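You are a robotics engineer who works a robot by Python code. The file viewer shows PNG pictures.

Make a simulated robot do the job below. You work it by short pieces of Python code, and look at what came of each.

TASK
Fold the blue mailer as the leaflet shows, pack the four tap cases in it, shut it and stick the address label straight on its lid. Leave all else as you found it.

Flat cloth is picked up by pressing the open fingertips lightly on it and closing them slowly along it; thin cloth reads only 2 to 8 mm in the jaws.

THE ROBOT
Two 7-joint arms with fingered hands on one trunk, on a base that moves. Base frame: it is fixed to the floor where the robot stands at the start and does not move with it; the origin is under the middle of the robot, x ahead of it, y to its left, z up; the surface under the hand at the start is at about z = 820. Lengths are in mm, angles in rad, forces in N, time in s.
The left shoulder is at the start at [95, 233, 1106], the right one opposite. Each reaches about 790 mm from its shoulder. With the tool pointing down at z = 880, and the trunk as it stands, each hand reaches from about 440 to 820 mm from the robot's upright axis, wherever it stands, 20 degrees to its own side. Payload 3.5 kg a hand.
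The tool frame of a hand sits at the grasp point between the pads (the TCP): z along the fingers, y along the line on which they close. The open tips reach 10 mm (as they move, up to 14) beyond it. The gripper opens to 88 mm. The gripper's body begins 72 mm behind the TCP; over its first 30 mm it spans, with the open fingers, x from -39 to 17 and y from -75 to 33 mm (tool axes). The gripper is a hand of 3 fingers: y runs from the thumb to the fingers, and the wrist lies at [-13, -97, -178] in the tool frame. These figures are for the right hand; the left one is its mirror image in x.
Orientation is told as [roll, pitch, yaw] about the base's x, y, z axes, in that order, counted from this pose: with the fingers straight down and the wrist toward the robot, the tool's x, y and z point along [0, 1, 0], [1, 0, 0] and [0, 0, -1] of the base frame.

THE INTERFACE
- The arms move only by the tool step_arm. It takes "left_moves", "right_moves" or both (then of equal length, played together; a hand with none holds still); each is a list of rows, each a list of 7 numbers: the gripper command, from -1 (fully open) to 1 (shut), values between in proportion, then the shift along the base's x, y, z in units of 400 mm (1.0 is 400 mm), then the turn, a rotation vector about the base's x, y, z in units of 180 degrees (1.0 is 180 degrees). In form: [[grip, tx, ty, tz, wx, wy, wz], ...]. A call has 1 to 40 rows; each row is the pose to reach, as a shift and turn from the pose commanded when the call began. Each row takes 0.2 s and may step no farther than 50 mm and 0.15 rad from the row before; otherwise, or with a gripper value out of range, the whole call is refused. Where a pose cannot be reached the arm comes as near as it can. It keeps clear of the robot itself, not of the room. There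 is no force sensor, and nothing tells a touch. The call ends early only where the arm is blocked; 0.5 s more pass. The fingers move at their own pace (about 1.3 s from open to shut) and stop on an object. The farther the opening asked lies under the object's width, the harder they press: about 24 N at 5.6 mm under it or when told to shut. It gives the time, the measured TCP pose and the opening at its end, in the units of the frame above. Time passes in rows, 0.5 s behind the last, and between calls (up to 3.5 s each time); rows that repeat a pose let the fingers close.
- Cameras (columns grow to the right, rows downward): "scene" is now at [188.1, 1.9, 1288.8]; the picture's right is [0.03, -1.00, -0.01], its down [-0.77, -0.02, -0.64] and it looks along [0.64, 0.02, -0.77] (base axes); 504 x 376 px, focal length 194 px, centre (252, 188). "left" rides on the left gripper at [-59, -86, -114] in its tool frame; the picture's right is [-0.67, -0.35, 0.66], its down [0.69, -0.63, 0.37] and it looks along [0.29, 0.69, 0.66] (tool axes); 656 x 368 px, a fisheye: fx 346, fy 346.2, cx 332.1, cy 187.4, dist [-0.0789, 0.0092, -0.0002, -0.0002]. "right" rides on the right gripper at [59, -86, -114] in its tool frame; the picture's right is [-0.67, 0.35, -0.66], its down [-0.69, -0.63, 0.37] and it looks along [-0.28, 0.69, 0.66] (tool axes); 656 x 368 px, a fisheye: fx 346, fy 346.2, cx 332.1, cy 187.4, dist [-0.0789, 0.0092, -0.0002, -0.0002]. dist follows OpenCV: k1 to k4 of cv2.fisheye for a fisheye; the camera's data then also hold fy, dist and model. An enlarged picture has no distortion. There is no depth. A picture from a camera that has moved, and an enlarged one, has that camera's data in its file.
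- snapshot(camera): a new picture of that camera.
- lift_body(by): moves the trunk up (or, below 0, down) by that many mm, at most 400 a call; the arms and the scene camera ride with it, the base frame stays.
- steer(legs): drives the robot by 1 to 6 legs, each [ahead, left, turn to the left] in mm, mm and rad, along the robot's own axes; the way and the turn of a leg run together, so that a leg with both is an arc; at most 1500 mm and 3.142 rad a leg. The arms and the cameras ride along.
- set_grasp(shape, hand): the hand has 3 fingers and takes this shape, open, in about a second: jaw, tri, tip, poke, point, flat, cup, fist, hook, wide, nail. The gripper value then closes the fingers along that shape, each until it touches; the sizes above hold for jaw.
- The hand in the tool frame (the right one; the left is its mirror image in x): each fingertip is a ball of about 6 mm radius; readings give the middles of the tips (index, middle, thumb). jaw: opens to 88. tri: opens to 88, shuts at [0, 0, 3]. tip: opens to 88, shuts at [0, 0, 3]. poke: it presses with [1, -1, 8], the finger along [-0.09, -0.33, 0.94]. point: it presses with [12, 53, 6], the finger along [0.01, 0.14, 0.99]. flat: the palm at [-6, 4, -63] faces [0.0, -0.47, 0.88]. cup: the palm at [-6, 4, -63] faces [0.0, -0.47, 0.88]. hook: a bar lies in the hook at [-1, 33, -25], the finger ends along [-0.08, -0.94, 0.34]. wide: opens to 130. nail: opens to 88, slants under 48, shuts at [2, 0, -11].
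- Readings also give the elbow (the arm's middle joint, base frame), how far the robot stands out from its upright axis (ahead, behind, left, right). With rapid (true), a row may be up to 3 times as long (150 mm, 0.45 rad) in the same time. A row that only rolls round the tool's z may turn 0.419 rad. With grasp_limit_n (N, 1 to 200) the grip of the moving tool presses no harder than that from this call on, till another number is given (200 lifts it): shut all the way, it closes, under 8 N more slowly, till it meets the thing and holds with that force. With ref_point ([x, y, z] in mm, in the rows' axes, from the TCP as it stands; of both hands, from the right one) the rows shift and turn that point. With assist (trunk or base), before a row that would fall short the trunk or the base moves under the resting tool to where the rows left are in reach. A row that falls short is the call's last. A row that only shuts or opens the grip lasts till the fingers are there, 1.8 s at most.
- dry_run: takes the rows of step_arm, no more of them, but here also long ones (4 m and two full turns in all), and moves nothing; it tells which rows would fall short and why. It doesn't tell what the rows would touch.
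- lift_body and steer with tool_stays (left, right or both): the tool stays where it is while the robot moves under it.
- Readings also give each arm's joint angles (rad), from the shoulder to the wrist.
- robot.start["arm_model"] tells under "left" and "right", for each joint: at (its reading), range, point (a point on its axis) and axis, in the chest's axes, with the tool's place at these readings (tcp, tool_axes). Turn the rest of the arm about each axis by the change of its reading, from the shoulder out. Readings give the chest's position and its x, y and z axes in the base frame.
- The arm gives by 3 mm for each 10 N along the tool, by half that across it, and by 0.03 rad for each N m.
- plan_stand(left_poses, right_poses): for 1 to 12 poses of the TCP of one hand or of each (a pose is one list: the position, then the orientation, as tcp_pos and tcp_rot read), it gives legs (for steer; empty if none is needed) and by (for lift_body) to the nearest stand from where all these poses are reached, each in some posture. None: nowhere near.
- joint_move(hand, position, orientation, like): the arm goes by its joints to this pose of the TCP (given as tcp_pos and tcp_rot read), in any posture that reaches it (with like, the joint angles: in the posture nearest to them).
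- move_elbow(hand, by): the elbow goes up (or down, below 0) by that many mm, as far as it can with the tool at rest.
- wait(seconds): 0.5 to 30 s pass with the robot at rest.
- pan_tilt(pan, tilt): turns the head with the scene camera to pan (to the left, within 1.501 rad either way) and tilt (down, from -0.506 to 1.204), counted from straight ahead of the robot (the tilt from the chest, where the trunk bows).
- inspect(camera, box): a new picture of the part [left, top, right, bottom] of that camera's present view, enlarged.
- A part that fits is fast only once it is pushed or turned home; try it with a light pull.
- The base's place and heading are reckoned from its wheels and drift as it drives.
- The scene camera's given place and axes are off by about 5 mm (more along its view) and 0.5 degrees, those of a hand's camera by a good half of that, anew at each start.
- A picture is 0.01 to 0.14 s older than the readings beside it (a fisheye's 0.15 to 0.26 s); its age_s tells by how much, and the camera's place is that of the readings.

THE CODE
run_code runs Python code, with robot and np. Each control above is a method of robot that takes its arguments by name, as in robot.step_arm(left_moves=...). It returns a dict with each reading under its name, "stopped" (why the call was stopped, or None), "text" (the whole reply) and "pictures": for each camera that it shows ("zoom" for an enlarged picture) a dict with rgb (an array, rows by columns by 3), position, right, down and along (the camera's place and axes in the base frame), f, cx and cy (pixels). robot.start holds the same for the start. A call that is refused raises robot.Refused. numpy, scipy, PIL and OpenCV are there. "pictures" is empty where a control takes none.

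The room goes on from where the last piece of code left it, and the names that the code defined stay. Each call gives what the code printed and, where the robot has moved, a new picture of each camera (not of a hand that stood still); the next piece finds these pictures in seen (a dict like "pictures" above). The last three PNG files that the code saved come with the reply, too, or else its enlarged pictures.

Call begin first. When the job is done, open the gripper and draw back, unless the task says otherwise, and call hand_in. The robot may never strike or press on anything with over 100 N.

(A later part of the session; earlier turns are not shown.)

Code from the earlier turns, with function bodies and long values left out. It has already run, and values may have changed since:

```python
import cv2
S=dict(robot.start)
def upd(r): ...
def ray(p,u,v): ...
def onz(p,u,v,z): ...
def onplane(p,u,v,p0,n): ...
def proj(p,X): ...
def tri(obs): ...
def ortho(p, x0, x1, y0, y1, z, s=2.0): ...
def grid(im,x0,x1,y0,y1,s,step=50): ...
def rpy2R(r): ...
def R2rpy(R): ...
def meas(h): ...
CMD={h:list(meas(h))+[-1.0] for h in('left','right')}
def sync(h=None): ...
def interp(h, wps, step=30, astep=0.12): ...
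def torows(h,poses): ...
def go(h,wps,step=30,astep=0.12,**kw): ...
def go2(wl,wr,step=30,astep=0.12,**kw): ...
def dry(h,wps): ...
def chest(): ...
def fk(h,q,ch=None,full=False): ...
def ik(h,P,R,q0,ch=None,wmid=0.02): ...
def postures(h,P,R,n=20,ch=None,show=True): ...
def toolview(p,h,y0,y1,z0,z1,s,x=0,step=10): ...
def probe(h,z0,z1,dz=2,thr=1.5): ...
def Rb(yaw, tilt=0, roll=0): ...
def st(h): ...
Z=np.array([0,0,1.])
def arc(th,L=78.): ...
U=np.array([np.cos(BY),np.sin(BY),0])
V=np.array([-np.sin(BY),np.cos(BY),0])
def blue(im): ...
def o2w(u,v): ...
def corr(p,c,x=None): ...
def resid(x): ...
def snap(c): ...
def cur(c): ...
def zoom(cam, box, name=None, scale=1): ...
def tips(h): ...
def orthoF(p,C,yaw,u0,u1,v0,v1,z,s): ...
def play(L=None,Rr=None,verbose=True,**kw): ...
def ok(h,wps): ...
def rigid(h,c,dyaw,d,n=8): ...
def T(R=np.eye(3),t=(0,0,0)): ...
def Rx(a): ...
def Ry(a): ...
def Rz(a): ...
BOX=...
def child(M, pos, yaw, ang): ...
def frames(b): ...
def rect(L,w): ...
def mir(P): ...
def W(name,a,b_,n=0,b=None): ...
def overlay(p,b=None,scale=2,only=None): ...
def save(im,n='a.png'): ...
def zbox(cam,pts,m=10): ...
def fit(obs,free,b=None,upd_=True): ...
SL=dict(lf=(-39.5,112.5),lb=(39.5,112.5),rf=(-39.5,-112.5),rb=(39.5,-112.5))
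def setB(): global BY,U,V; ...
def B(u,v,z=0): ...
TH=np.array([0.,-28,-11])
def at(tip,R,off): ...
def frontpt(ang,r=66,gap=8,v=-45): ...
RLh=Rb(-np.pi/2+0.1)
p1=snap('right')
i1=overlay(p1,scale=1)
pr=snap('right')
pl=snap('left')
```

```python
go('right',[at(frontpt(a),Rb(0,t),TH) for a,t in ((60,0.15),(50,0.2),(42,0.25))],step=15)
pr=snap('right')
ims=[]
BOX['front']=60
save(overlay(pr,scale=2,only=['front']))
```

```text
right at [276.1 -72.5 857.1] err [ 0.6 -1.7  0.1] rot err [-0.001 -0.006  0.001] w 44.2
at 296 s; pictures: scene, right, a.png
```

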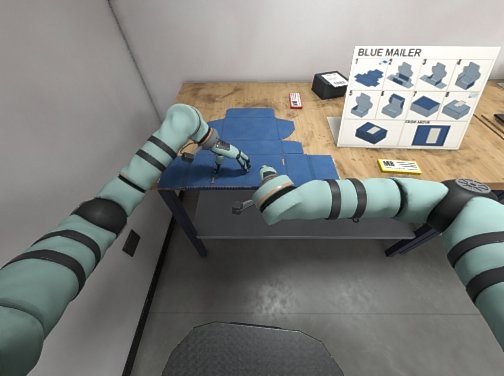

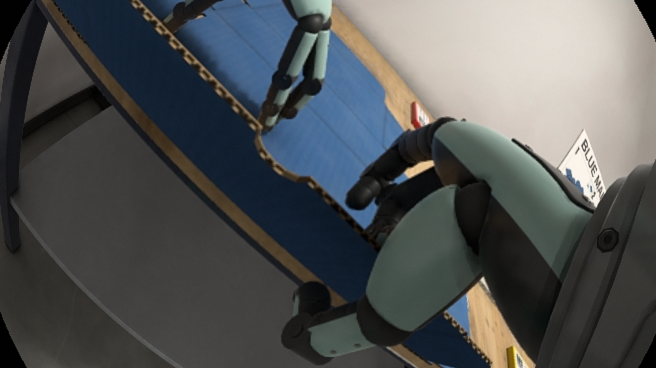

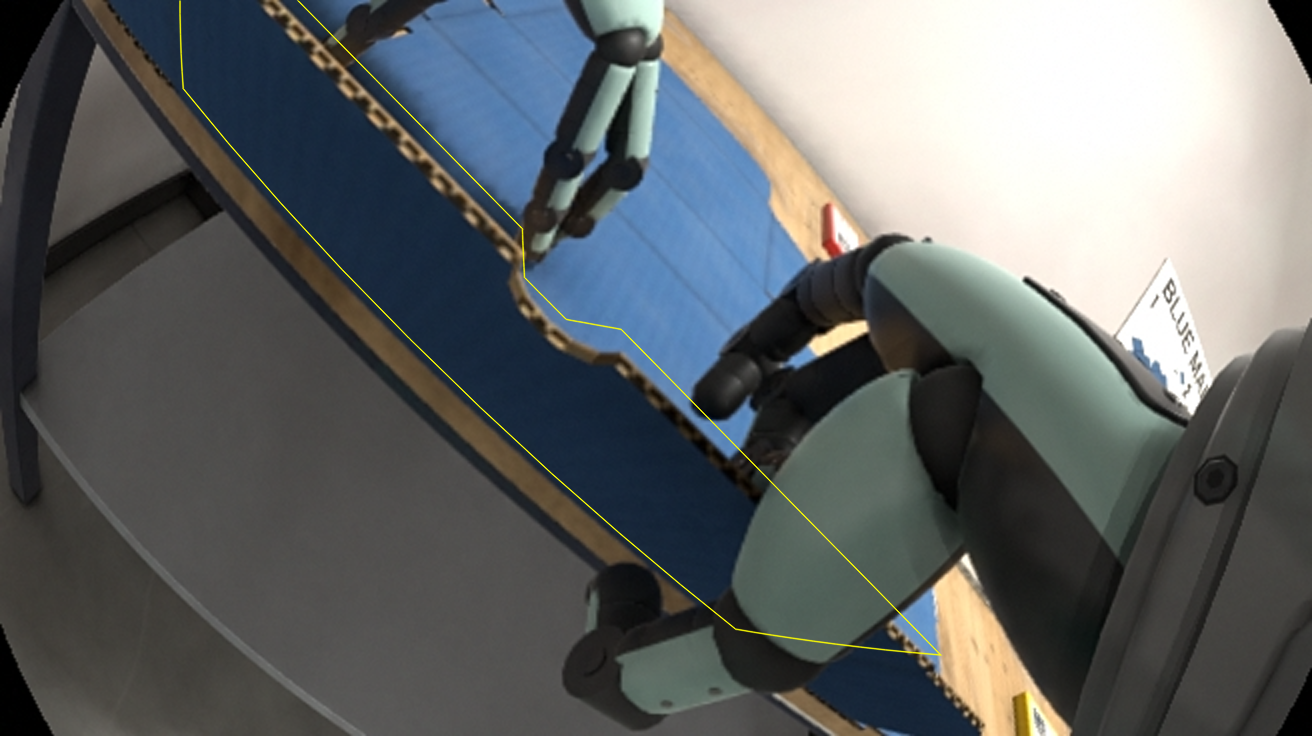

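```python
go('right',[(CMD['right'][0]+[0,0,18],None)],step=15)
go('right',[(CMD['right'][0]+[-3,0,25],None)],step=15)
pr=snap('right')
BOX['front']=66
save(overlay(pr,scale=2,only=['front']))
```

```text
right at [276.9 -72.5 874.2] err [ 1.4 -1.7 -0.8] rot err [ 0.    -0.006  0.001] w 44.2
right at [272.2 -71.9 899.8] err [-0.3 -1.1 -0.2] rot err [-0.001 -0.006  0.001] w 44.2
at 297 s; pictures: scene, right, left, a.png
```

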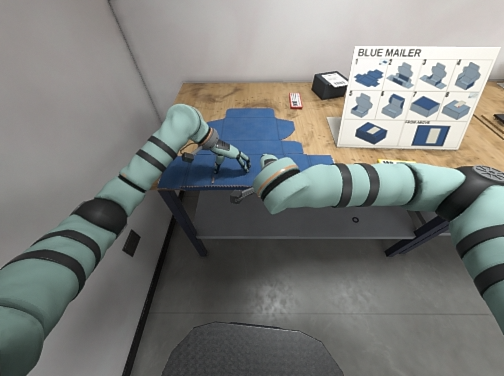

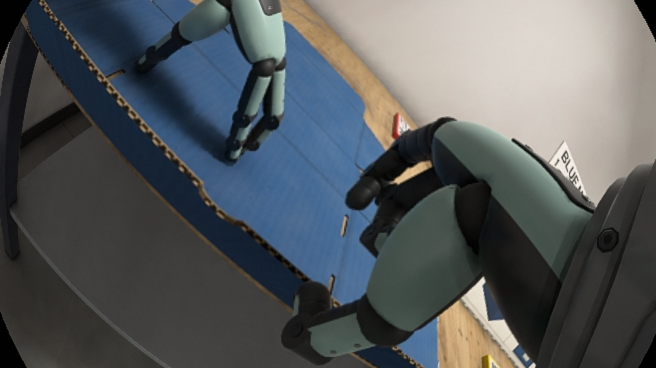

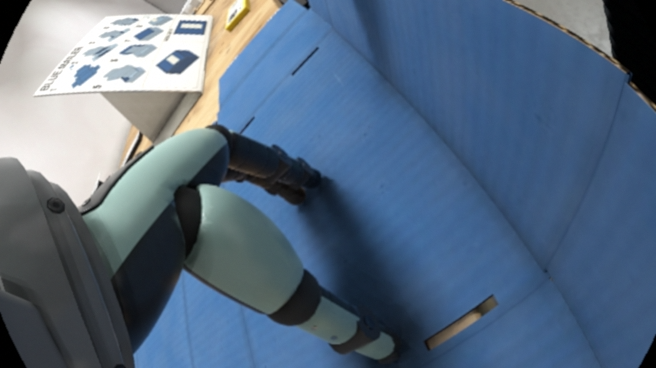

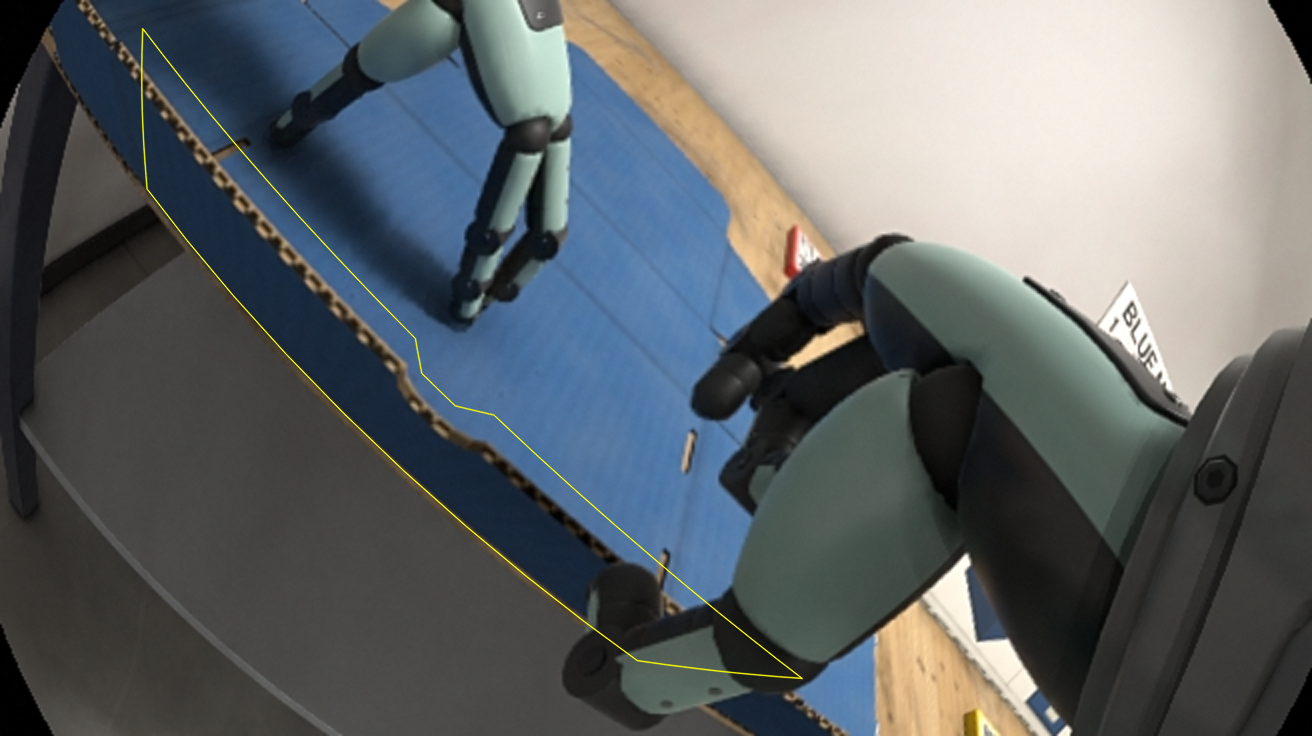

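```python
pl=cur('left')
fit([(pl,'base',SL['lf'],(461,321)),(pl,'base',SL['rf'],(305,61)),(pl,'base',SL['rb'],(246,126)),(pr,'base',SL['rb'],(344.5,226)),(pr,'front',(77.5,11),(244,225)),(pr,'front',(77.5,-11),(199,182)),(pl,'front',(77.5,-115.5),(631,75))],['x','y','yaw','front'])
setB()
```

```text
{'x': 370.585, 'y': -18.193, 'yaw': 0.086, 'front': 61.79} res [1.3 2.2 2.9 3.5 2.7 0.3 3.5]
at 297 s; pictures: none, as the robot has not moved
```

```python
go('left',[(B(-8,55,25),None),(B(38,58,25),Rb(-np.pi/2+0.1))],step=15); sync('left')
go('left',[(B(38,58,4),None)],step=6)
def fw(a,v=-58): return at(frontpt(a,v=v),Rb(0,max(0.0,0.5-0.5*a/120)),TH)
p=fw(50)
go('right',[(p[0]-12*U+30*Z,p[1]),(p[0]-8*U,p[1])],step=15)
go('right',[fw(a) for a in range(55,136,5)],step=15); print(st('left'))
BOX['front']=134; p1=snap('right'); i1=overlay(p1,scale=1,only=['front','base'])
go('right',[fw(a) for a in (120,105,90,80,70)],step=15)
go('right',[(CMD['right'][0]-8*U+5*Z,None)])
BOX['front']=80; pr=snap('right'); pl=snap('left')
save(np.vstack([i1,overlay(pr,scale=1,only=['front','base'])]))
```

```text
left at [401.8  43.4 847.2] err [-1.6  0.5 -0.3] rot err [-0.001  0.001 -0.007] w 87.5
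left at [404.5  44.2 831.2] err [1.1 1.3 4.7] rot err [-0.014 -0.007  0.001] w 87.4
right at [273.5 -86.7 865.4] err [-0.4 -1.9 -0. ] rot err [-0.003  0.    -0.004] w 44.2
right at [368.5 -77.  865. ] err [-0.6 -0.5  1.2] rot err [-0.001  0.003 -0.   ] w 44.2
left cmd [403.4  42.9 826.5] err [0.7 0.6 5.5] rot [-0.014 -0.006  0.002] tips [[-4.9, 49.5, 2.3], [9.3, 51.4, 3.6], [0.4, -51.4, 0.4]]
right at [300.  -82.2 878. ] err [0.  0.3 1.2] rot err [ 0.002  0.    -0.003] w 44.0
right at [291.5 -85.4 881.1] err [-0.5 -2.2 -0.7] rot err [ 0.002  0.    -0.003] w 44.0
at 309 s; pictures: scene, right, left, a.png
```

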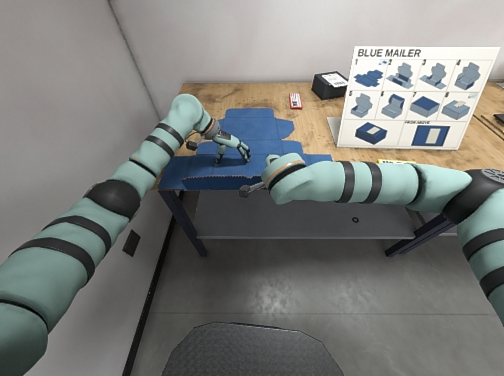

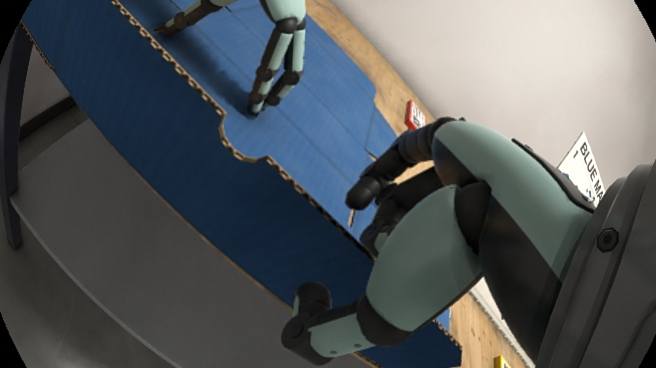

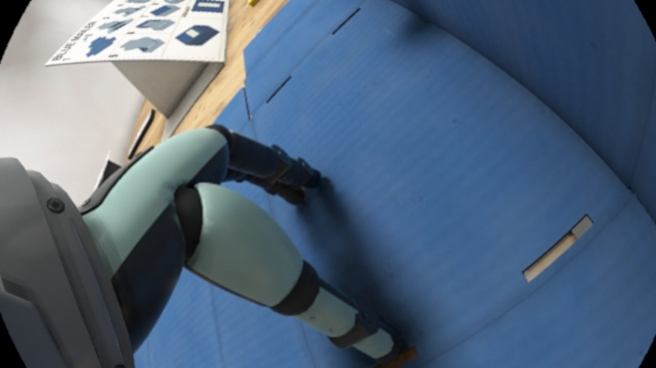

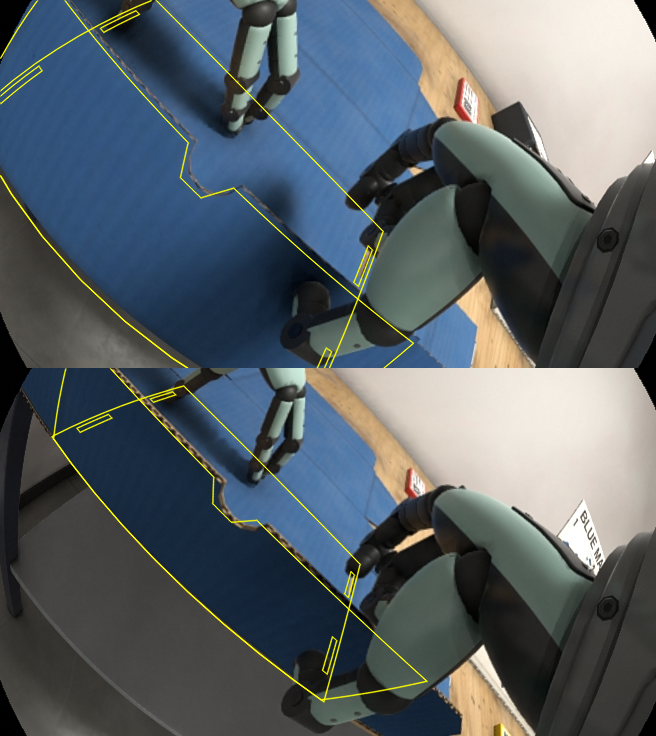

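```python
fit([(pl,'base',SL['lf'],(558,248)),(pl,'base',SL['rf'],(346.5,21)),(pl,'base',SL['rb'],(279,89)),(pr,'front',(77.5,11),(268,156)),(pr,'front',(77.5,-11),(225,113))],['x','y','yaw','front']); setB()
aT=np.array([0,0.79,0.61]);aT/=np.linalg.norm(aT); nT=np.array([0,-aT[2],aT[1]])
def Rflat(a,n):
    a=np.array(a,float);a/=np.linalg.norm(a); n=np.array(n,float); n=n-(n@a)*a; n/=np.linalg.norm(n)
    return np.stack([a,n,np.cross(a,n)],1)@np.stack([aT,nT,np.cross(aT,nT)],0)
FT=np.array([0,80.,-12])
def backpt(ang,r=58,gap=8,v=95):
    a=np.radians(ang); return B(75.5,v)+r*(np.cos(a)*U+np.sin(a)*Z)+gap*(np.sin(a)*U-np.cos(a)*Z)
cp,cR=chest()
for dx,dz in ((130,0),(130,-100)):
  ch=(cp+[dx,0,dz],cR)
  for nm,n in (('up',Z),('down',-Z),('robot',-U),('back',U)):
    for th in (20,):
        sl=np.radians(18); R=Rflat(-V*np.cos(sl)-Z*np.sin(sl),n); P,_=at(backpt(th),R,FT)
        print(dx,dz,nm,th); postures('left',P,R,n=10,ch=ch)
print(S['left_joint angles'])
```

```text
{'x': 373.482, 'y': -19.658, 'yaw': 0.102, 'front': 80.156} res [0.8 2.1 1.8 1.1 0.9]
130 0 up 20
[ 0.87  0.76 -0.44  0.97 -1.18  1.63 -2.14] margin 0.86 elbow [175. 328. 931.] wrist [459. 323. 888.]
130 0 down 20
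[ 1.26  0.96 -1.29  0.93 -0.87  1.33  1.06] margin 0.9 elbow [ 217.  340. 1028.] wrist [486. 311. 931.]
[ 1.59  0.13  2.06  0.93  1.43  2.46 -0.07] margin 0.4 elbow [ 275.  138. 1024.] wrist [486. 311. 931.]
[ 1.58  0.12  2.03  0.93  0.24 -2.48 -1.28] margin 0.39 elbow [ 275.  138. 1021.] wrist [486. 311. 931.]
[ 1.1   0.88 -0.85  0.92 -1.3   1.47  1.16] margin 0.89 elbow [205. 336. 989.] wrist [486. 311. 931.]
[ 1.62  0.92 -2.16  0.93 -2.48 -1.29 -1.72] margin 0.39 elbow [ 247.  309. 1091.] wrist [486. 311. 931.]
[ 0.94  0.53  0.04  0.91  2.08 -1.99 -0.79] margin 0.78 elbow [201. 275. 920.] wrist [486. 311. 931.]
130 0 robot 20
[ 1.59  0.33  2.51  0.66  0.06 -2.79  0.47] margin 0.05 elbow [ 276.  193. 1031.] wrist [495. 323. 897.]
[ 1.45  0.83 -1.94  0.67 -2.29 -1.89  0.09] margin 0.58 elbow [ 246.  298. 1039.] wrist [495. 323. 897.]
[ 1.01  0.51  0.05  0.66  2.55 -2.41  0.86] margin 0.31 elbow [216. 266. 934.] wrist [495. 323. 897.]
130 0 back 20
[ 1.63  0.05  2.14  1.17  1.68  2.55 -1.68] margin 0.31 elbow [ 273.  111. 1028.] wrist [450. 310. 922.]
[ 1.03  0.06  0.96  1.17  1.63 -2.33 -2.25] margin 0.46 elbow [207. 159. 894.] wrist [450. 310. 921.]
[ 0.86  0.85 -0.5   1.16 -1.23  1.16 -0.23] margin 1.12 elbow [166. 349. 944.] wrist [450. 310. 922.]
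[ 0.83  0.32  0.4   1.15  1.91 -1.86 -2.35] margin 0.66 elbow [176. 236. 875.] wrist [450. 310. 922.]
130 -100 up 20
[ 0.92  0.9  -0.41  1.2  -1.09  1.51 -1.86] margin 1.14 elbow [175. 357. 866.] wrist [459. 323. 888.]
130 -100 down 20
[ 1.9   0.19  2.29  1.11  1.03  2.51 -0.15] margin 0.27 elbow [ 285.  125. 1018.] wrist [486. 311. 931.]
[ 1.9   0.19  2.29  1.11 -0.12 -2.51 -1.31] margin 0.28 elbow [ 285.  125. 1018.] wrist [486. 311. 931.]
[ 1.25  1.06 -0.97  1.11 -1.17  1.45  1.33] margin 1.07 elbow [204. 362. 950.] wrist [486. 311. 931.]
[ 1.85  1.06 -2.19  1.11 -2.55 -1.29 -1.56] margin 0.31 elbow [ 230.  327. 1060.] wrist [486. 311. 931.]
[ 1.01  0.68 -0.07  1.09  2.29 -2.02 -0.53] margin 0.57 elbow [209. 306. 856.] wrist [486. 311. 931.]
130 -100 robot 20
[ 1.5   1.06 -1.6   0.97 -0.57  1.76  2.35] margin 0.66 elbow [223. 345. 989.] wrist [495. 323. 897.]
[ 1.66  1.03 -1.95  0.97 -2.36 -1.78  0.17] margin 0.5 elbow [ 233.  331. 1016.] wrist [495. 323. 897.]
[ 1.02  0.66 -0.08  0.95  2.77 -2.31  1.1 ] margin 0.1 elbow [212. 299. 855.] wrist [495. 323. 897.]
130 -100 back 20
[ 1.97  0.15  2.37  1.33  1.31  2.54 -1.73] margin 0.19 elbow [ 281.  107. 1033.] wrist [450. 310. 922.]
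[ 1.87  0.07  2.18  1.33  0.61 -2.78 -2.53] margin 0.09 elbow [ 280.   93. 1002.] wrist [450. 310. 922.]
[ 0.93  0.96 -0.42  1.32 -1.31  1.19  0.03] margin 1.19 elbow [171. 368. 880.] wrist [450. 310. 922.]
[ 0.9   0.45  0.29  1.32  2.02 -1.85 -2.07] margin 0.84 elbow [192. 265. 803.] wrist [450. 310. 921.]
[1.213, 0.464, -0.401, 0.939, 1.817, -1.707, -0.501]
at 309 s; pictures: none, as the robot has not moved
```

```python
go2([(CMD['left'][0]+120*Z,None),([330,130,1050],Rb(-1.2))],[(CMD['right'][0]+70*Z,None),([280,-300,1020],Rb(0.8))],step=30)
upd(robot.set_grasp(shape='flat',hand='left')); CMD['left'][2]=-1
upd(robot.set_grasp(shape='jaw',hand='right')); CMD['right'][2]=-1
upd(robot.steer(legs=[[130,0,0]])); sync()
sl=np.radians(18); RF=Rflat(-V*np.cos(sl)-Z*np.sin(sl),Z)
P,_=at([440,110,1030],RF,FT)
q,ep,er=ik('left',P,RF,np.array([1.2,0.8,-0.5,1.2,-1.2,1.6,-2.0])); print(np.round(q,2),ep,er,np.round(fk('left',q,full=True)[2]))
def jm(h,P,R,q):
    r=upd(robot.joint_move(hand=h,position=[float(x) for x in P],orientation=[float(x) for x in R2rpy(R)],like=[float(x) for x in q])); sync(h)
    print(h,S[h+'_tcp_pos'],S[h+'_joint angles'],S[h+'_elbow'])
jm('left',P,RF,q); print(S['left_fingertips'])
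```

```text
left at [ 330.9  130.  1050. ] err [0.9 0.  0. ] rot err [0.004 0.001 0.004] w 85.3
right at [ 280.1 -300.3 1020. ] err [ 0.1 -0.3  0. ] rot err [ 0.007 -0.003 -0.004] w 44.0
[ 0.81  1.12 -0.23  1.55 -0.97  1.4  -1.59] 0.001004221853537242 4.053001134451763e-05 [[ -35.   97. 1087.]
 [ -20.  163. 1090.]
 [  19.  239. 1059.]
 [ 136.  406.  998.]
 [ 229.  403. 1019.]
 [ 403.  344. 1083.]
 [ 409.  290. 1080.]]
left [435.8, 144.9, 1103.3] [1.213, 1.478, -1.03, 1.593, -0.281, 1.248, -2.0] [123.6, 429.3, 1110.1]
[[-10.2, 78.8, -18.2], [8.8, 88.8, -15.3], [-33.8, 48.1, -39.0]]
at 320 s; pictures: scene, right, left
```

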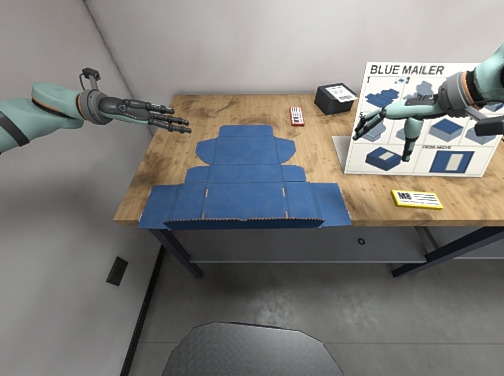

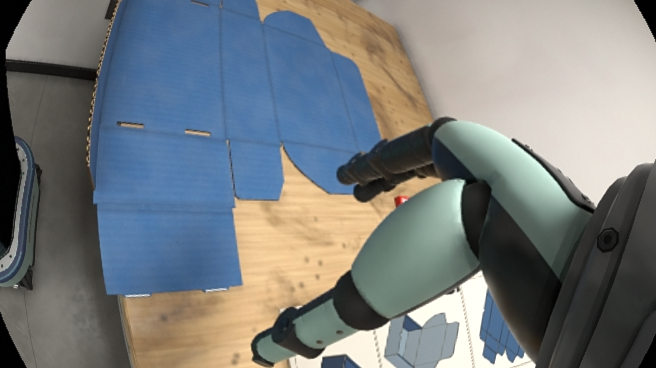

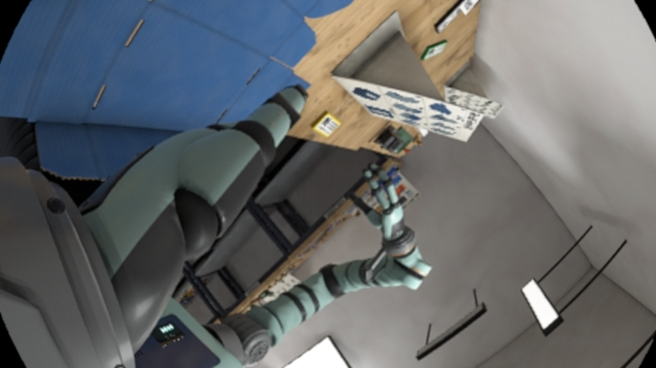

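```python
pr=cur('right'); pl=cur('left'); ps=cur('scene')
fit([(pr,'base',SL['rf'],(130,124.5)),(pr,'base',SL['rb'],(198,132)),(pr,'base',SL['lb'],(200,3)),(pr,'ir',(74,70),(242,286)),(pr,'ir',(74,-70),(107,294)),(pl,'base',SL['lf'],(99,96)),(pl,'base',SL['lb'],(134,32))],['x','y','yaw']); setB()
print('edge',onz(pr,122,310,821.5),onz(pr,133,364,821.5), 'table edge u at v=0', )
FT=np.array([0,85.,-16])
RP=Rb(np.pi/2)
wp=[(B(-52,0,130),RP,1.0),(B(-52,0,14),RP)]
print(ok('right',wp+[(B(-80,0,-12),RP)]))
wl=[at(B(135,230,60),RF,FT),at(B(135,200,25),RF,FT),at(B(115,95,22),RF,FT)]
print(ok('left',wl))
```

```text
{'x': 375.056, 'y': -21.103, 'yaw': 0.099} res [1.6 1.9 3.2 1.8 0.7 2.1 0.9]
edge [ 347.02116469 -316.64064095  821.5       ] [ 351.14817671 -364.97064057  821.5       ] table edge u at v=0
True
True
at 320 s; pictures: scene
```

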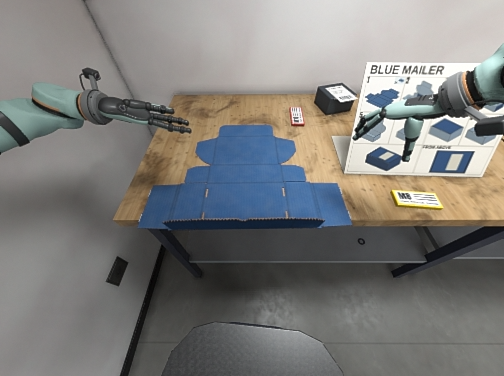

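```python
upd(robot.set_grasp(shape='tip',hand='right')); CMD['right'][2]=-1; sync('right')
go('right',[(B(-52,-10,130),RP,1.0),(B(-52,-10,30),RP)],step=30,astep=0.14); sync('right')
go('right',[(B(-55,-10,12),RP)],step=8)
go('right',[(B(-67,-10,12),RP),(B(-89,-10,12),RP)],step=5)
print(S['right_fingertips'],S['right_elbow'])
```

```text
right at [324.5 -38.1 851.9] err [ 0.2 -1.9 -0.6] rot err [-0.001  0.001 -0.003] w 0.0
right at [320.7 -35.7 834.6] err [-0.6  0.8  0.1] rot err [-0.001  0.001 -0.003] w 0.0
right at [289.5 -39.  836.2] err [2.  0.9 1.7] rot err [-0.001 -0.001 -0.003] w 0.0
[[2.6, -5.7, -1.3], [-8.0, -3.1, -40.9], [-6.0, 4.0, -0.7]] [242.4, -411.9, 971.4]
at 328 s; pictures: scene, right
```

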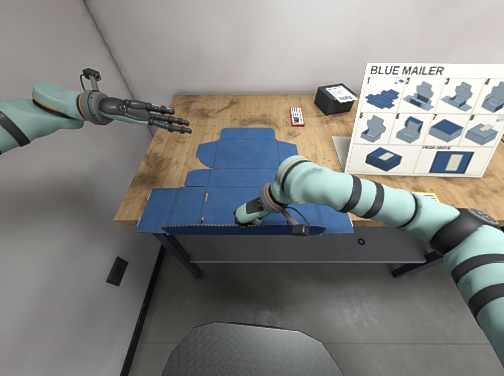

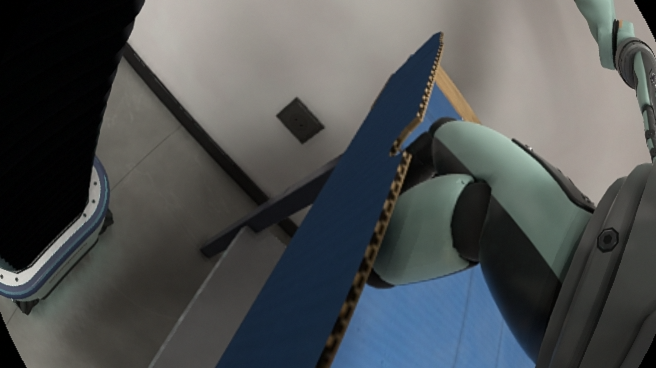

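```python
BOX['x']-=21*U[0]; BOX['y']-=21*U[1]
go('right',[(B(-65,-10,14),RP,0.8)]); print(S['right_fingertips'])
go('left',[at(B(130,230,120),RF,FT),at(B(130,215,40),RF,FT)],step=30); sync('left'); print(S['left_elbow'],S['left_joint angles'],S['left_fingertips'])
go('right',[(B(-65,-10,10),RP),(B(-65,-10,-2),RP)],step=2)
```

```text
right at [291.9 -39.1 838.2] err [1.4 0.5 1.7] rot err [-0.001  0.001 -0.003] w 5.0
[[2.5, -0.3, 0.5], [-7.6, -2.8, -40.2], [-6.4, -3.7, 0.5]]
left at [461.4 236.2 943.9] err [ 2.8 -2.   2.2] rot err [-0.    -0.004 -0.004] w 0.0
[157.7, 402.1, 1030.7] [1.026, 1.197, -1.098, 0.984, -0.555, 1.784, -2.494] [[-10.2, 78.8, -18.2], [8.8, 88.8, -15.3], [-33.8, 48.1, -39.0]]
right at [289.7 -38.9 823.8] err [-0.8  0.7  3.3] rot err [-0.001 -0.001 -0.003] w 7.6
at 336 s; pictures: scene, right, left
```

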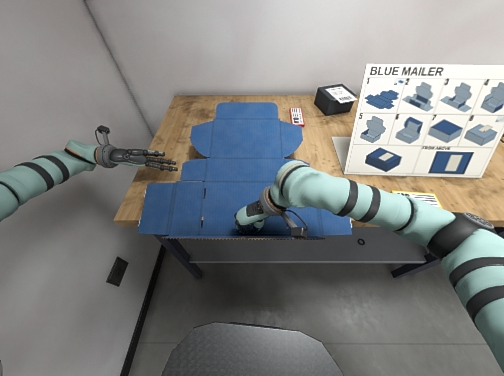

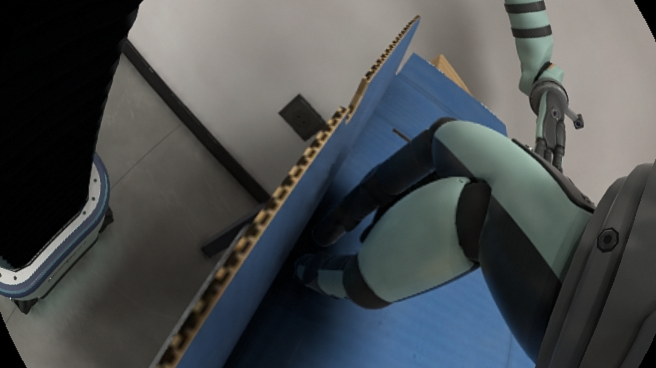

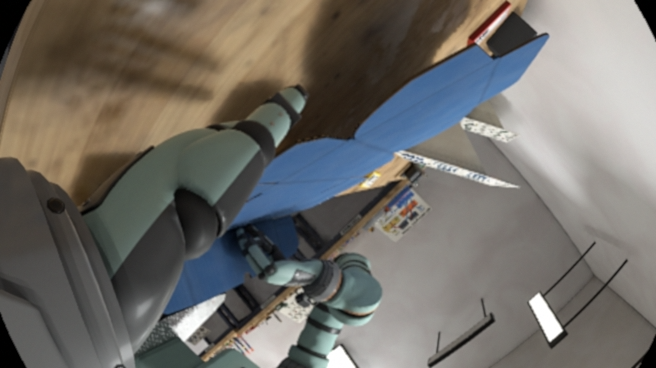

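```python
pl=cur('left')
def toB(X): d=np.array(X)-B(0,0,0); return np.round([d@U,d@V,d[2]],1)
for (u,v),vv in (((356,138),112),((472,44),175),((494,58),106),((300,143),185),((541,33),102)):
    print(toB(onplane(pl,u,v,B(0,vv),V)))
go('right',[(B(-65,-10,-8),RP)],step=2)
pl=snap('left')
print(toB(tips('left')[0]),toB(tips('left')[1]),toB(tips('left')[2]))
```

```text
[155.7 112.   57. ]
[263.6 175.   85.3]
[290.9 106.   93. ]
[137.2 185.   51.1]
[348.2 102.  108.4]
right at [291.6 -37.8 817.8] err [1.1 1.8 3.3] rot err [-0.001  0.001 -0.003] w 7.9
[142.7 218.   46.2] [123.7 209.9  39.5] [166.2 252.6  59.8]
at 337 s; pictures: scene, right
```

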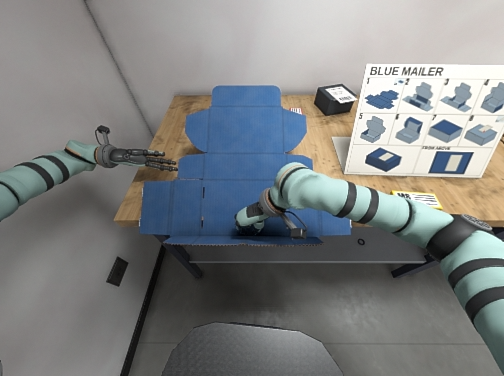

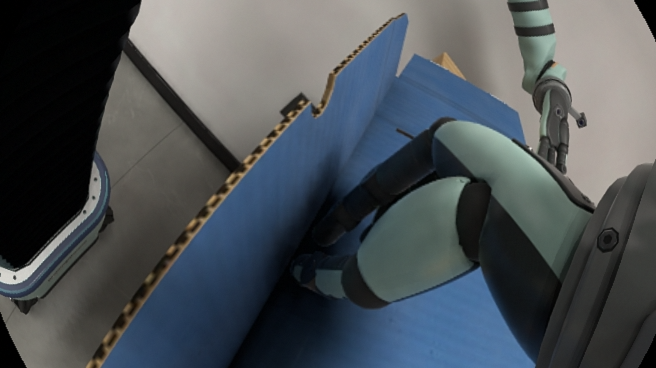

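```python
wl=[at(B(128,205,24),RF,FT),at(B(128,88,21),RF,FT)]
assert ok('left',wl)
go('left',wl,step=15); print(toB(tips('left')[0]),toB(tips('left')[1]),toB(tips('left')[2]),S['left_elbow'])
go('right',[(B(-65,-10,14),RP)],step=3)
go('right',[(B(-55,-10,40),RP)],step=10)
```

```text
left at [467.8 113.9 921.1] err [-1.5  2.3 -1.6] rot err [-0.002 -0.003 -0.001] w 0.0
[137.1  95.5  23.4] [118.2  87.5  16.7] [160.6 130.1  37. ] [173.9, 381.6, 1006.4]
right at [290.6 -37.7 837.7] err [0.1 1.9 1.2] rot err [-0.001 -0.001 -0.003] w 7.7
right at [300.4 -37.8 862.8] err [-0.   0.8  0.3] rot err [-0.001  0.001 -0.003] w 7.7
at 342 s; pictures: scene, right, left
```

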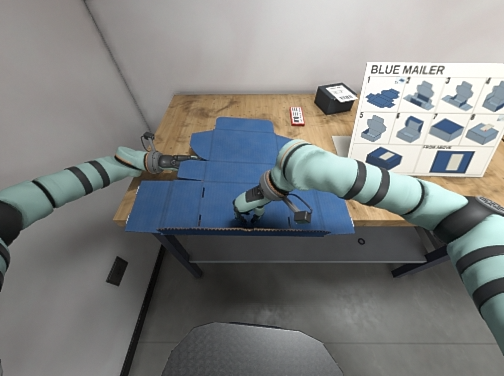

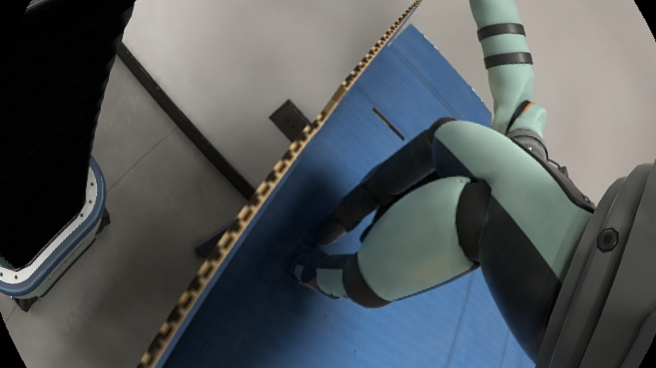

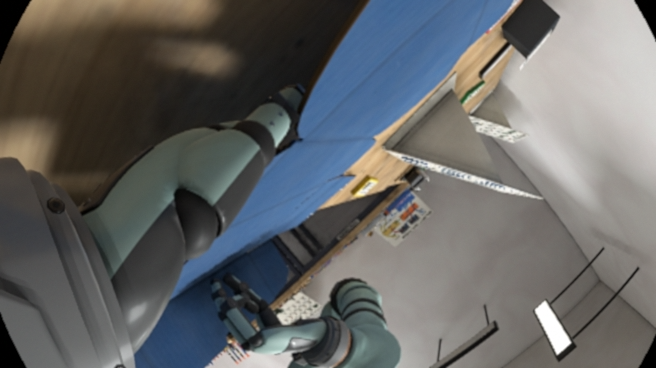

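```python
go('right',[(B(10,15,70),Rb(1.1))],step=20)
upd(robot.set_grasp(shape='jaw',hand='right')); CMD['right'][2]=-1; sync('right')
go('right',[(B(22,25,35),Rb(1.1),-0.7)],step=15)
go('right',[(B(22,25,5),Rb(1.1))],step=4); print(st('left'))
```

```text
right at [363.9  -4.6 892.8] err [1.3 2.7 0.3] rot err [-0.001  0.002 -0.001] w 7.9
right at [374.7   2.8 858.9] err [ 1.1 -1.1  1.4] rot err [ 0.    -0.002  0.001] w 72.3
right at [376.2   3.1 834.4] err [ 2.6 -0.8  6.9] rot err [ 0.019 -0.017 -0.003] w 71.7
left cmd [469.3 111.6 922.7] err [-1.   3.7 -3.2] rot [-0.001  0.003  0.   ] tips [[-9.6, 80.9, -19.8], [8.8, 91.5, -19.2], [-34.0, 46.9, -38.8]]
at 347 s; pictures: scene, right
```

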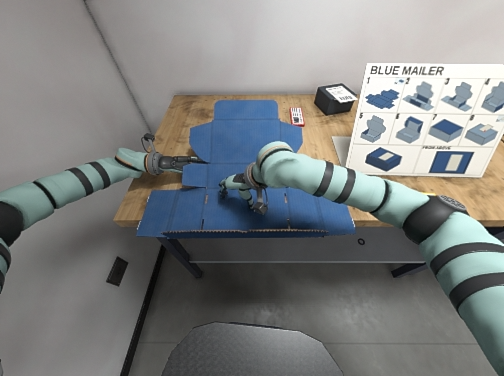

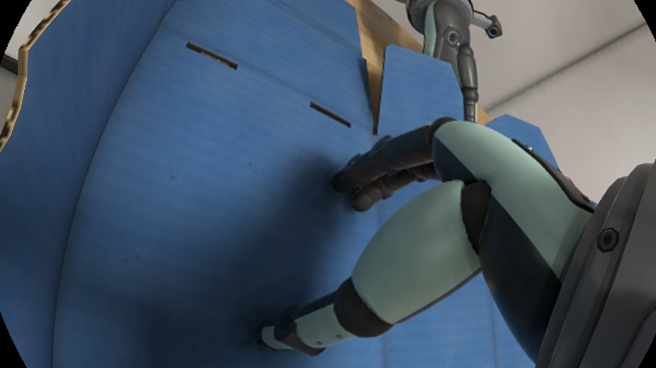

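```python
pr=cur('right'); ps=zbox('scene',[B(-90,290),B(-90,-290),B(340,120,150),B(340,-120,150)])
BOX['back']=25; BOX['front']=80
fit([(pr,'base',SL['lf'],(212,55)),(pr,'base',SL['lb'],(330,114)),(pr,'base',(75.5,116),(376,134)),(pr,'front',(77.5,-11),(21,48))],['x','y','yaw','front']); setB()
save(np.vstack([overlay(ps,scale=2),cv2.resize(overlay(pr,scale=2),(1008,565))]))
```

```text
{'x': 357.989, 'y': -18.16, 'yaw': 0.133, 'front': 74.375} res [2.7 0.8 4.3 0.5]
at 347 s; pictures: a.png
```

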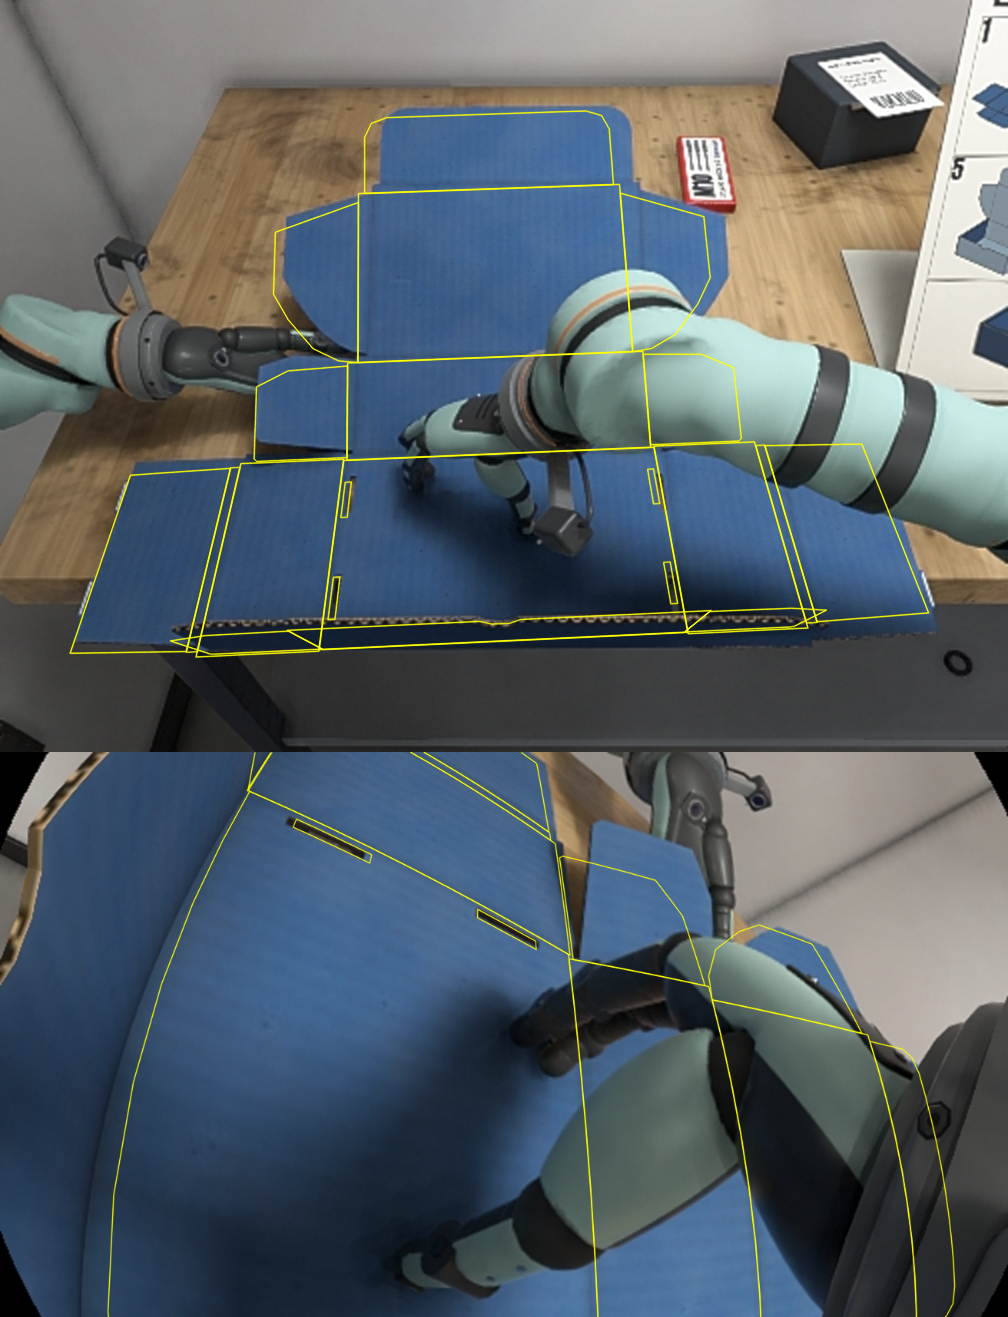

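```python
def px2(u,v): return ((u+.5)/2-.5,(v+.5)/2-.5)
fit([(pr,'base',SL['lf'],(212,55)),(pr,'base',SL['lb'],(330,114)),(ps,'il',(74,70),px2(79,643)),(ps,'ir',(74,-70),px2(935,632)),(ps,'il',(74,-70),px2(135,462)),(pr,'front',(77.5,-11),(21,48))],['x','y','yaw','front']); setB()
print(toB(tips('left')[0]),toB(tips('left')[1]))
def bw(a,r=52,v=88): return at(backpt(a,r=r,gap=10,v=v),RF,FT)
print([toB(backpt(a,52,10)) for a in (35,45,60)])
assert ok('left',[bw(a) for a in (40,60,80,100)])
go('left',[bw(a) for a in (38,44,50,56,62)],step=10); print(st('right'))
```

```text
{'x': 354.408, 'y': -20.589, 'yaw': 0.097, 'front': 76.728} res [3.  3.5 3.8 0.3 5.  2.2]
[136.1  94.9  19. ] [117.7  88.3  10.7]
[array([123.8,  95. ,  21.6]), array([119.3,  95. ,  29.7]), array([110.2,  95. ,  40. ])]
left at [448.6 113.6 939.4] err [-1.9  1.5 -3.5] rot err [ 0.003 -0.008  0.002] w 0.0
right cmd [373.6   3.9 827.5] err [-0.6 -0.2  6.3] rot [ 0.012 -0.012  0.006] tips [[4.7, 43.1, 3.1], [-6.8, 42.6, 3.2], [1.5, -43.8, 2.0]]
at 349 s; pictures: scene, left
```

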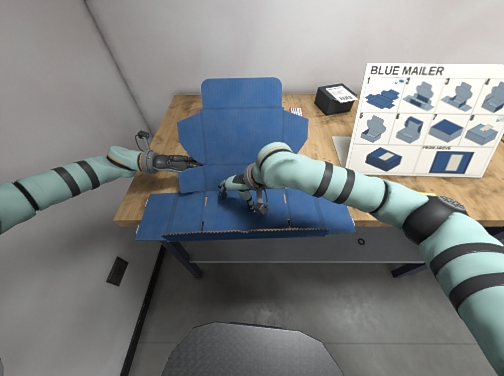

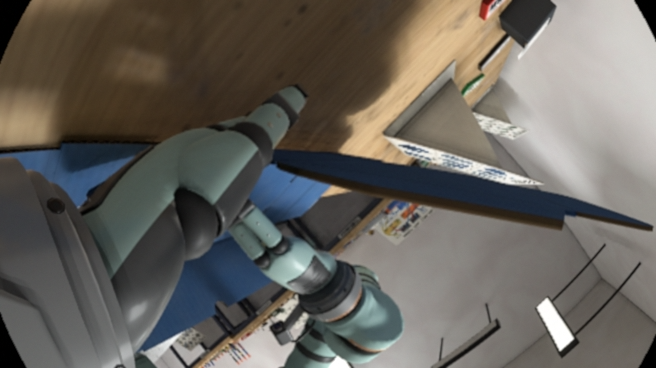

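```python
go('left',[bw(a) for a in (68,74,80,86,92,98)],step=10); print(st('right'))
ps=zbox('scene',[B(-90,290),B(-90,-290),B(80,120,300),B(80,-120,300)])
BOX['back']=92
save(overlay(ps,scale=2))
```

```text
left at [417.7 110.6 953.9] err [-2.4  1.5 -0.7] rot err [-0.    -0.013  0.004] w 0.0
right cmd [373.6   3.9 827.5] err [-1.7  1.   5.5] rot [ 0.011 -0.01   0.008] tips [[4.7, 43.1, 3.1], [-8.9, 43.9, 2.7], [-0.1, -44.6, 2.9]]
at 351 s; pictures: scene, right, left, a.png
```

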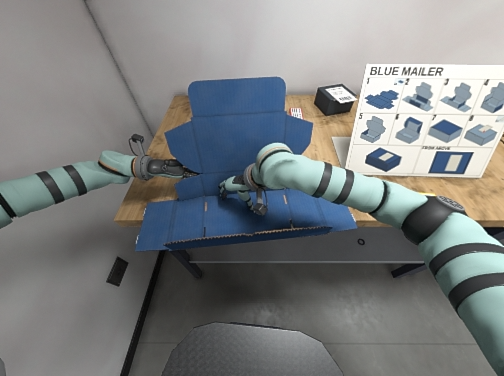

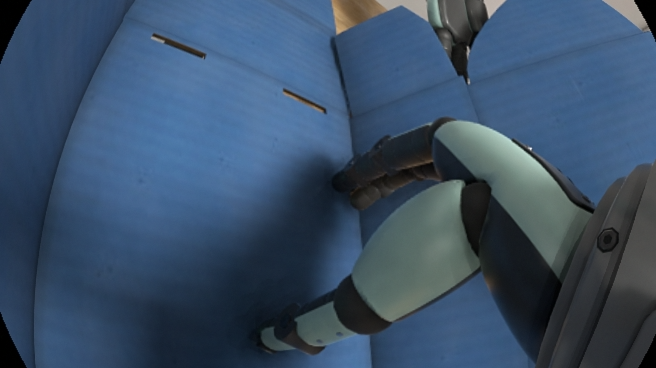

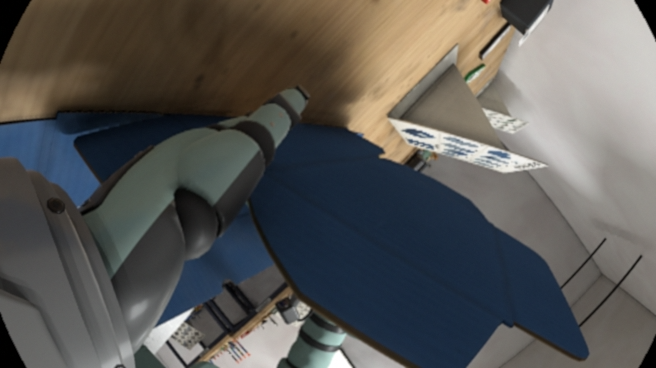

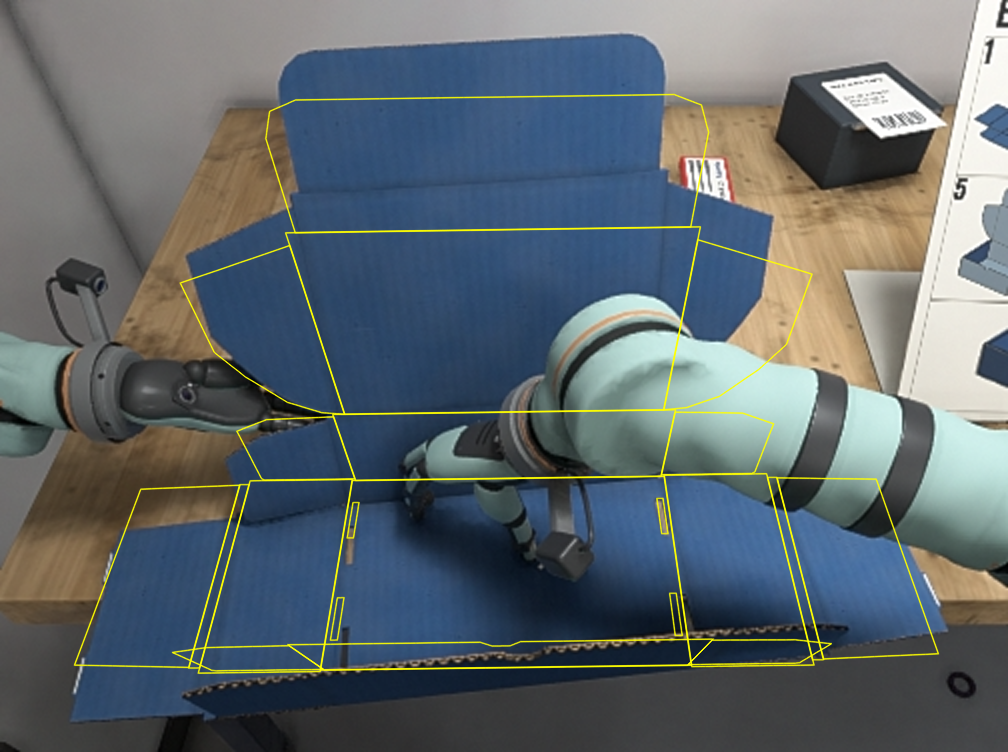

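```python
pr=cur('right')
fit([(pr,'base',SL['lf'],(179,46)),(pr,'base',SL['lb'],(304,101)),(ps,'il',(74,70),px2(71,722)),(ps,'ir',(74,-70),px2(941,631)),(ps,'il',(74,-70),px2(129,530)),(ps,'lid',(146,107.5),px2(293,194)),(ps,'lid',(146,-107.5),px2(667,169)),(pr,'back',(77.5,113),(468,84))],['x','y','yaw','back','lid']); setB()
print([toB(t) for t in tips('left')],[toB(t) for t in tips('right')])
c=B(60,70)
wl=rigid('left',c,0,[95,0,0],8); wr=rigid('right',c,0,[95,0,2.5],8)
print(ok('left',wl[-1:]),ok('right',wr[-1:]))
```

```text
{'x': 341.528, 'y': -26.352, 'yaw': 0.19, 'back': 74.034, 'lid': -1.819} res [3.4 4.  1.4 3.9 4.4 0.8 1.5 1. ]
[array([109.3,  90.8,  51.5]), array([91.2, 83.1, 49. ]), array([135.4, 122.8,  70.3])] [array([54.4, 64.1,  8. ]), array([66.4, 57.6,  8.5]), array([ 12.4, -13. ,   7. ])]
True True
at 351 s; pictures: scene
```

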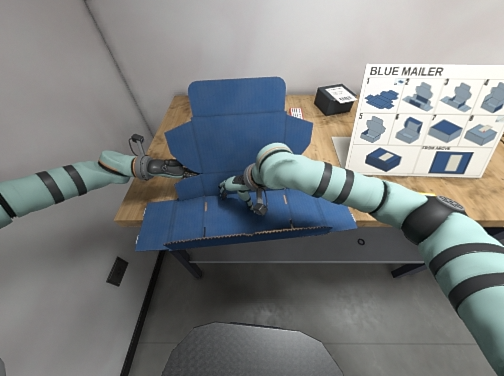

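```python
c=B(60,70)
wl=rigid('left',c,-0.04,[78,0,0],10); wr=rigid('right',c,-0.12,[78,0,0],10)
wr=[(p+2.0*Z,R) for p,R in wr]
go2(wl,wr,step=20)
ps=zbox('scene',[B(-20,290),B(-20,-290),B(200,120,300),B(200,-120,300)])
BOX['x']+=85;BOX['yaw']=0.09;setB()
save(overlay(ps,scale=2))
```

```text
left at [497.8 111.  953.2] err [-2.5  3.2 -1.4] rot err [ 0.    -0.011  0.005] w 0.0
right at [443.6   6.6 834.2] err [-2.1  0.7  4.7] rot err [ 0.006 -0.006  0.014] w 73.4
at 354 s; pictures: scene, right, left, a.png
```

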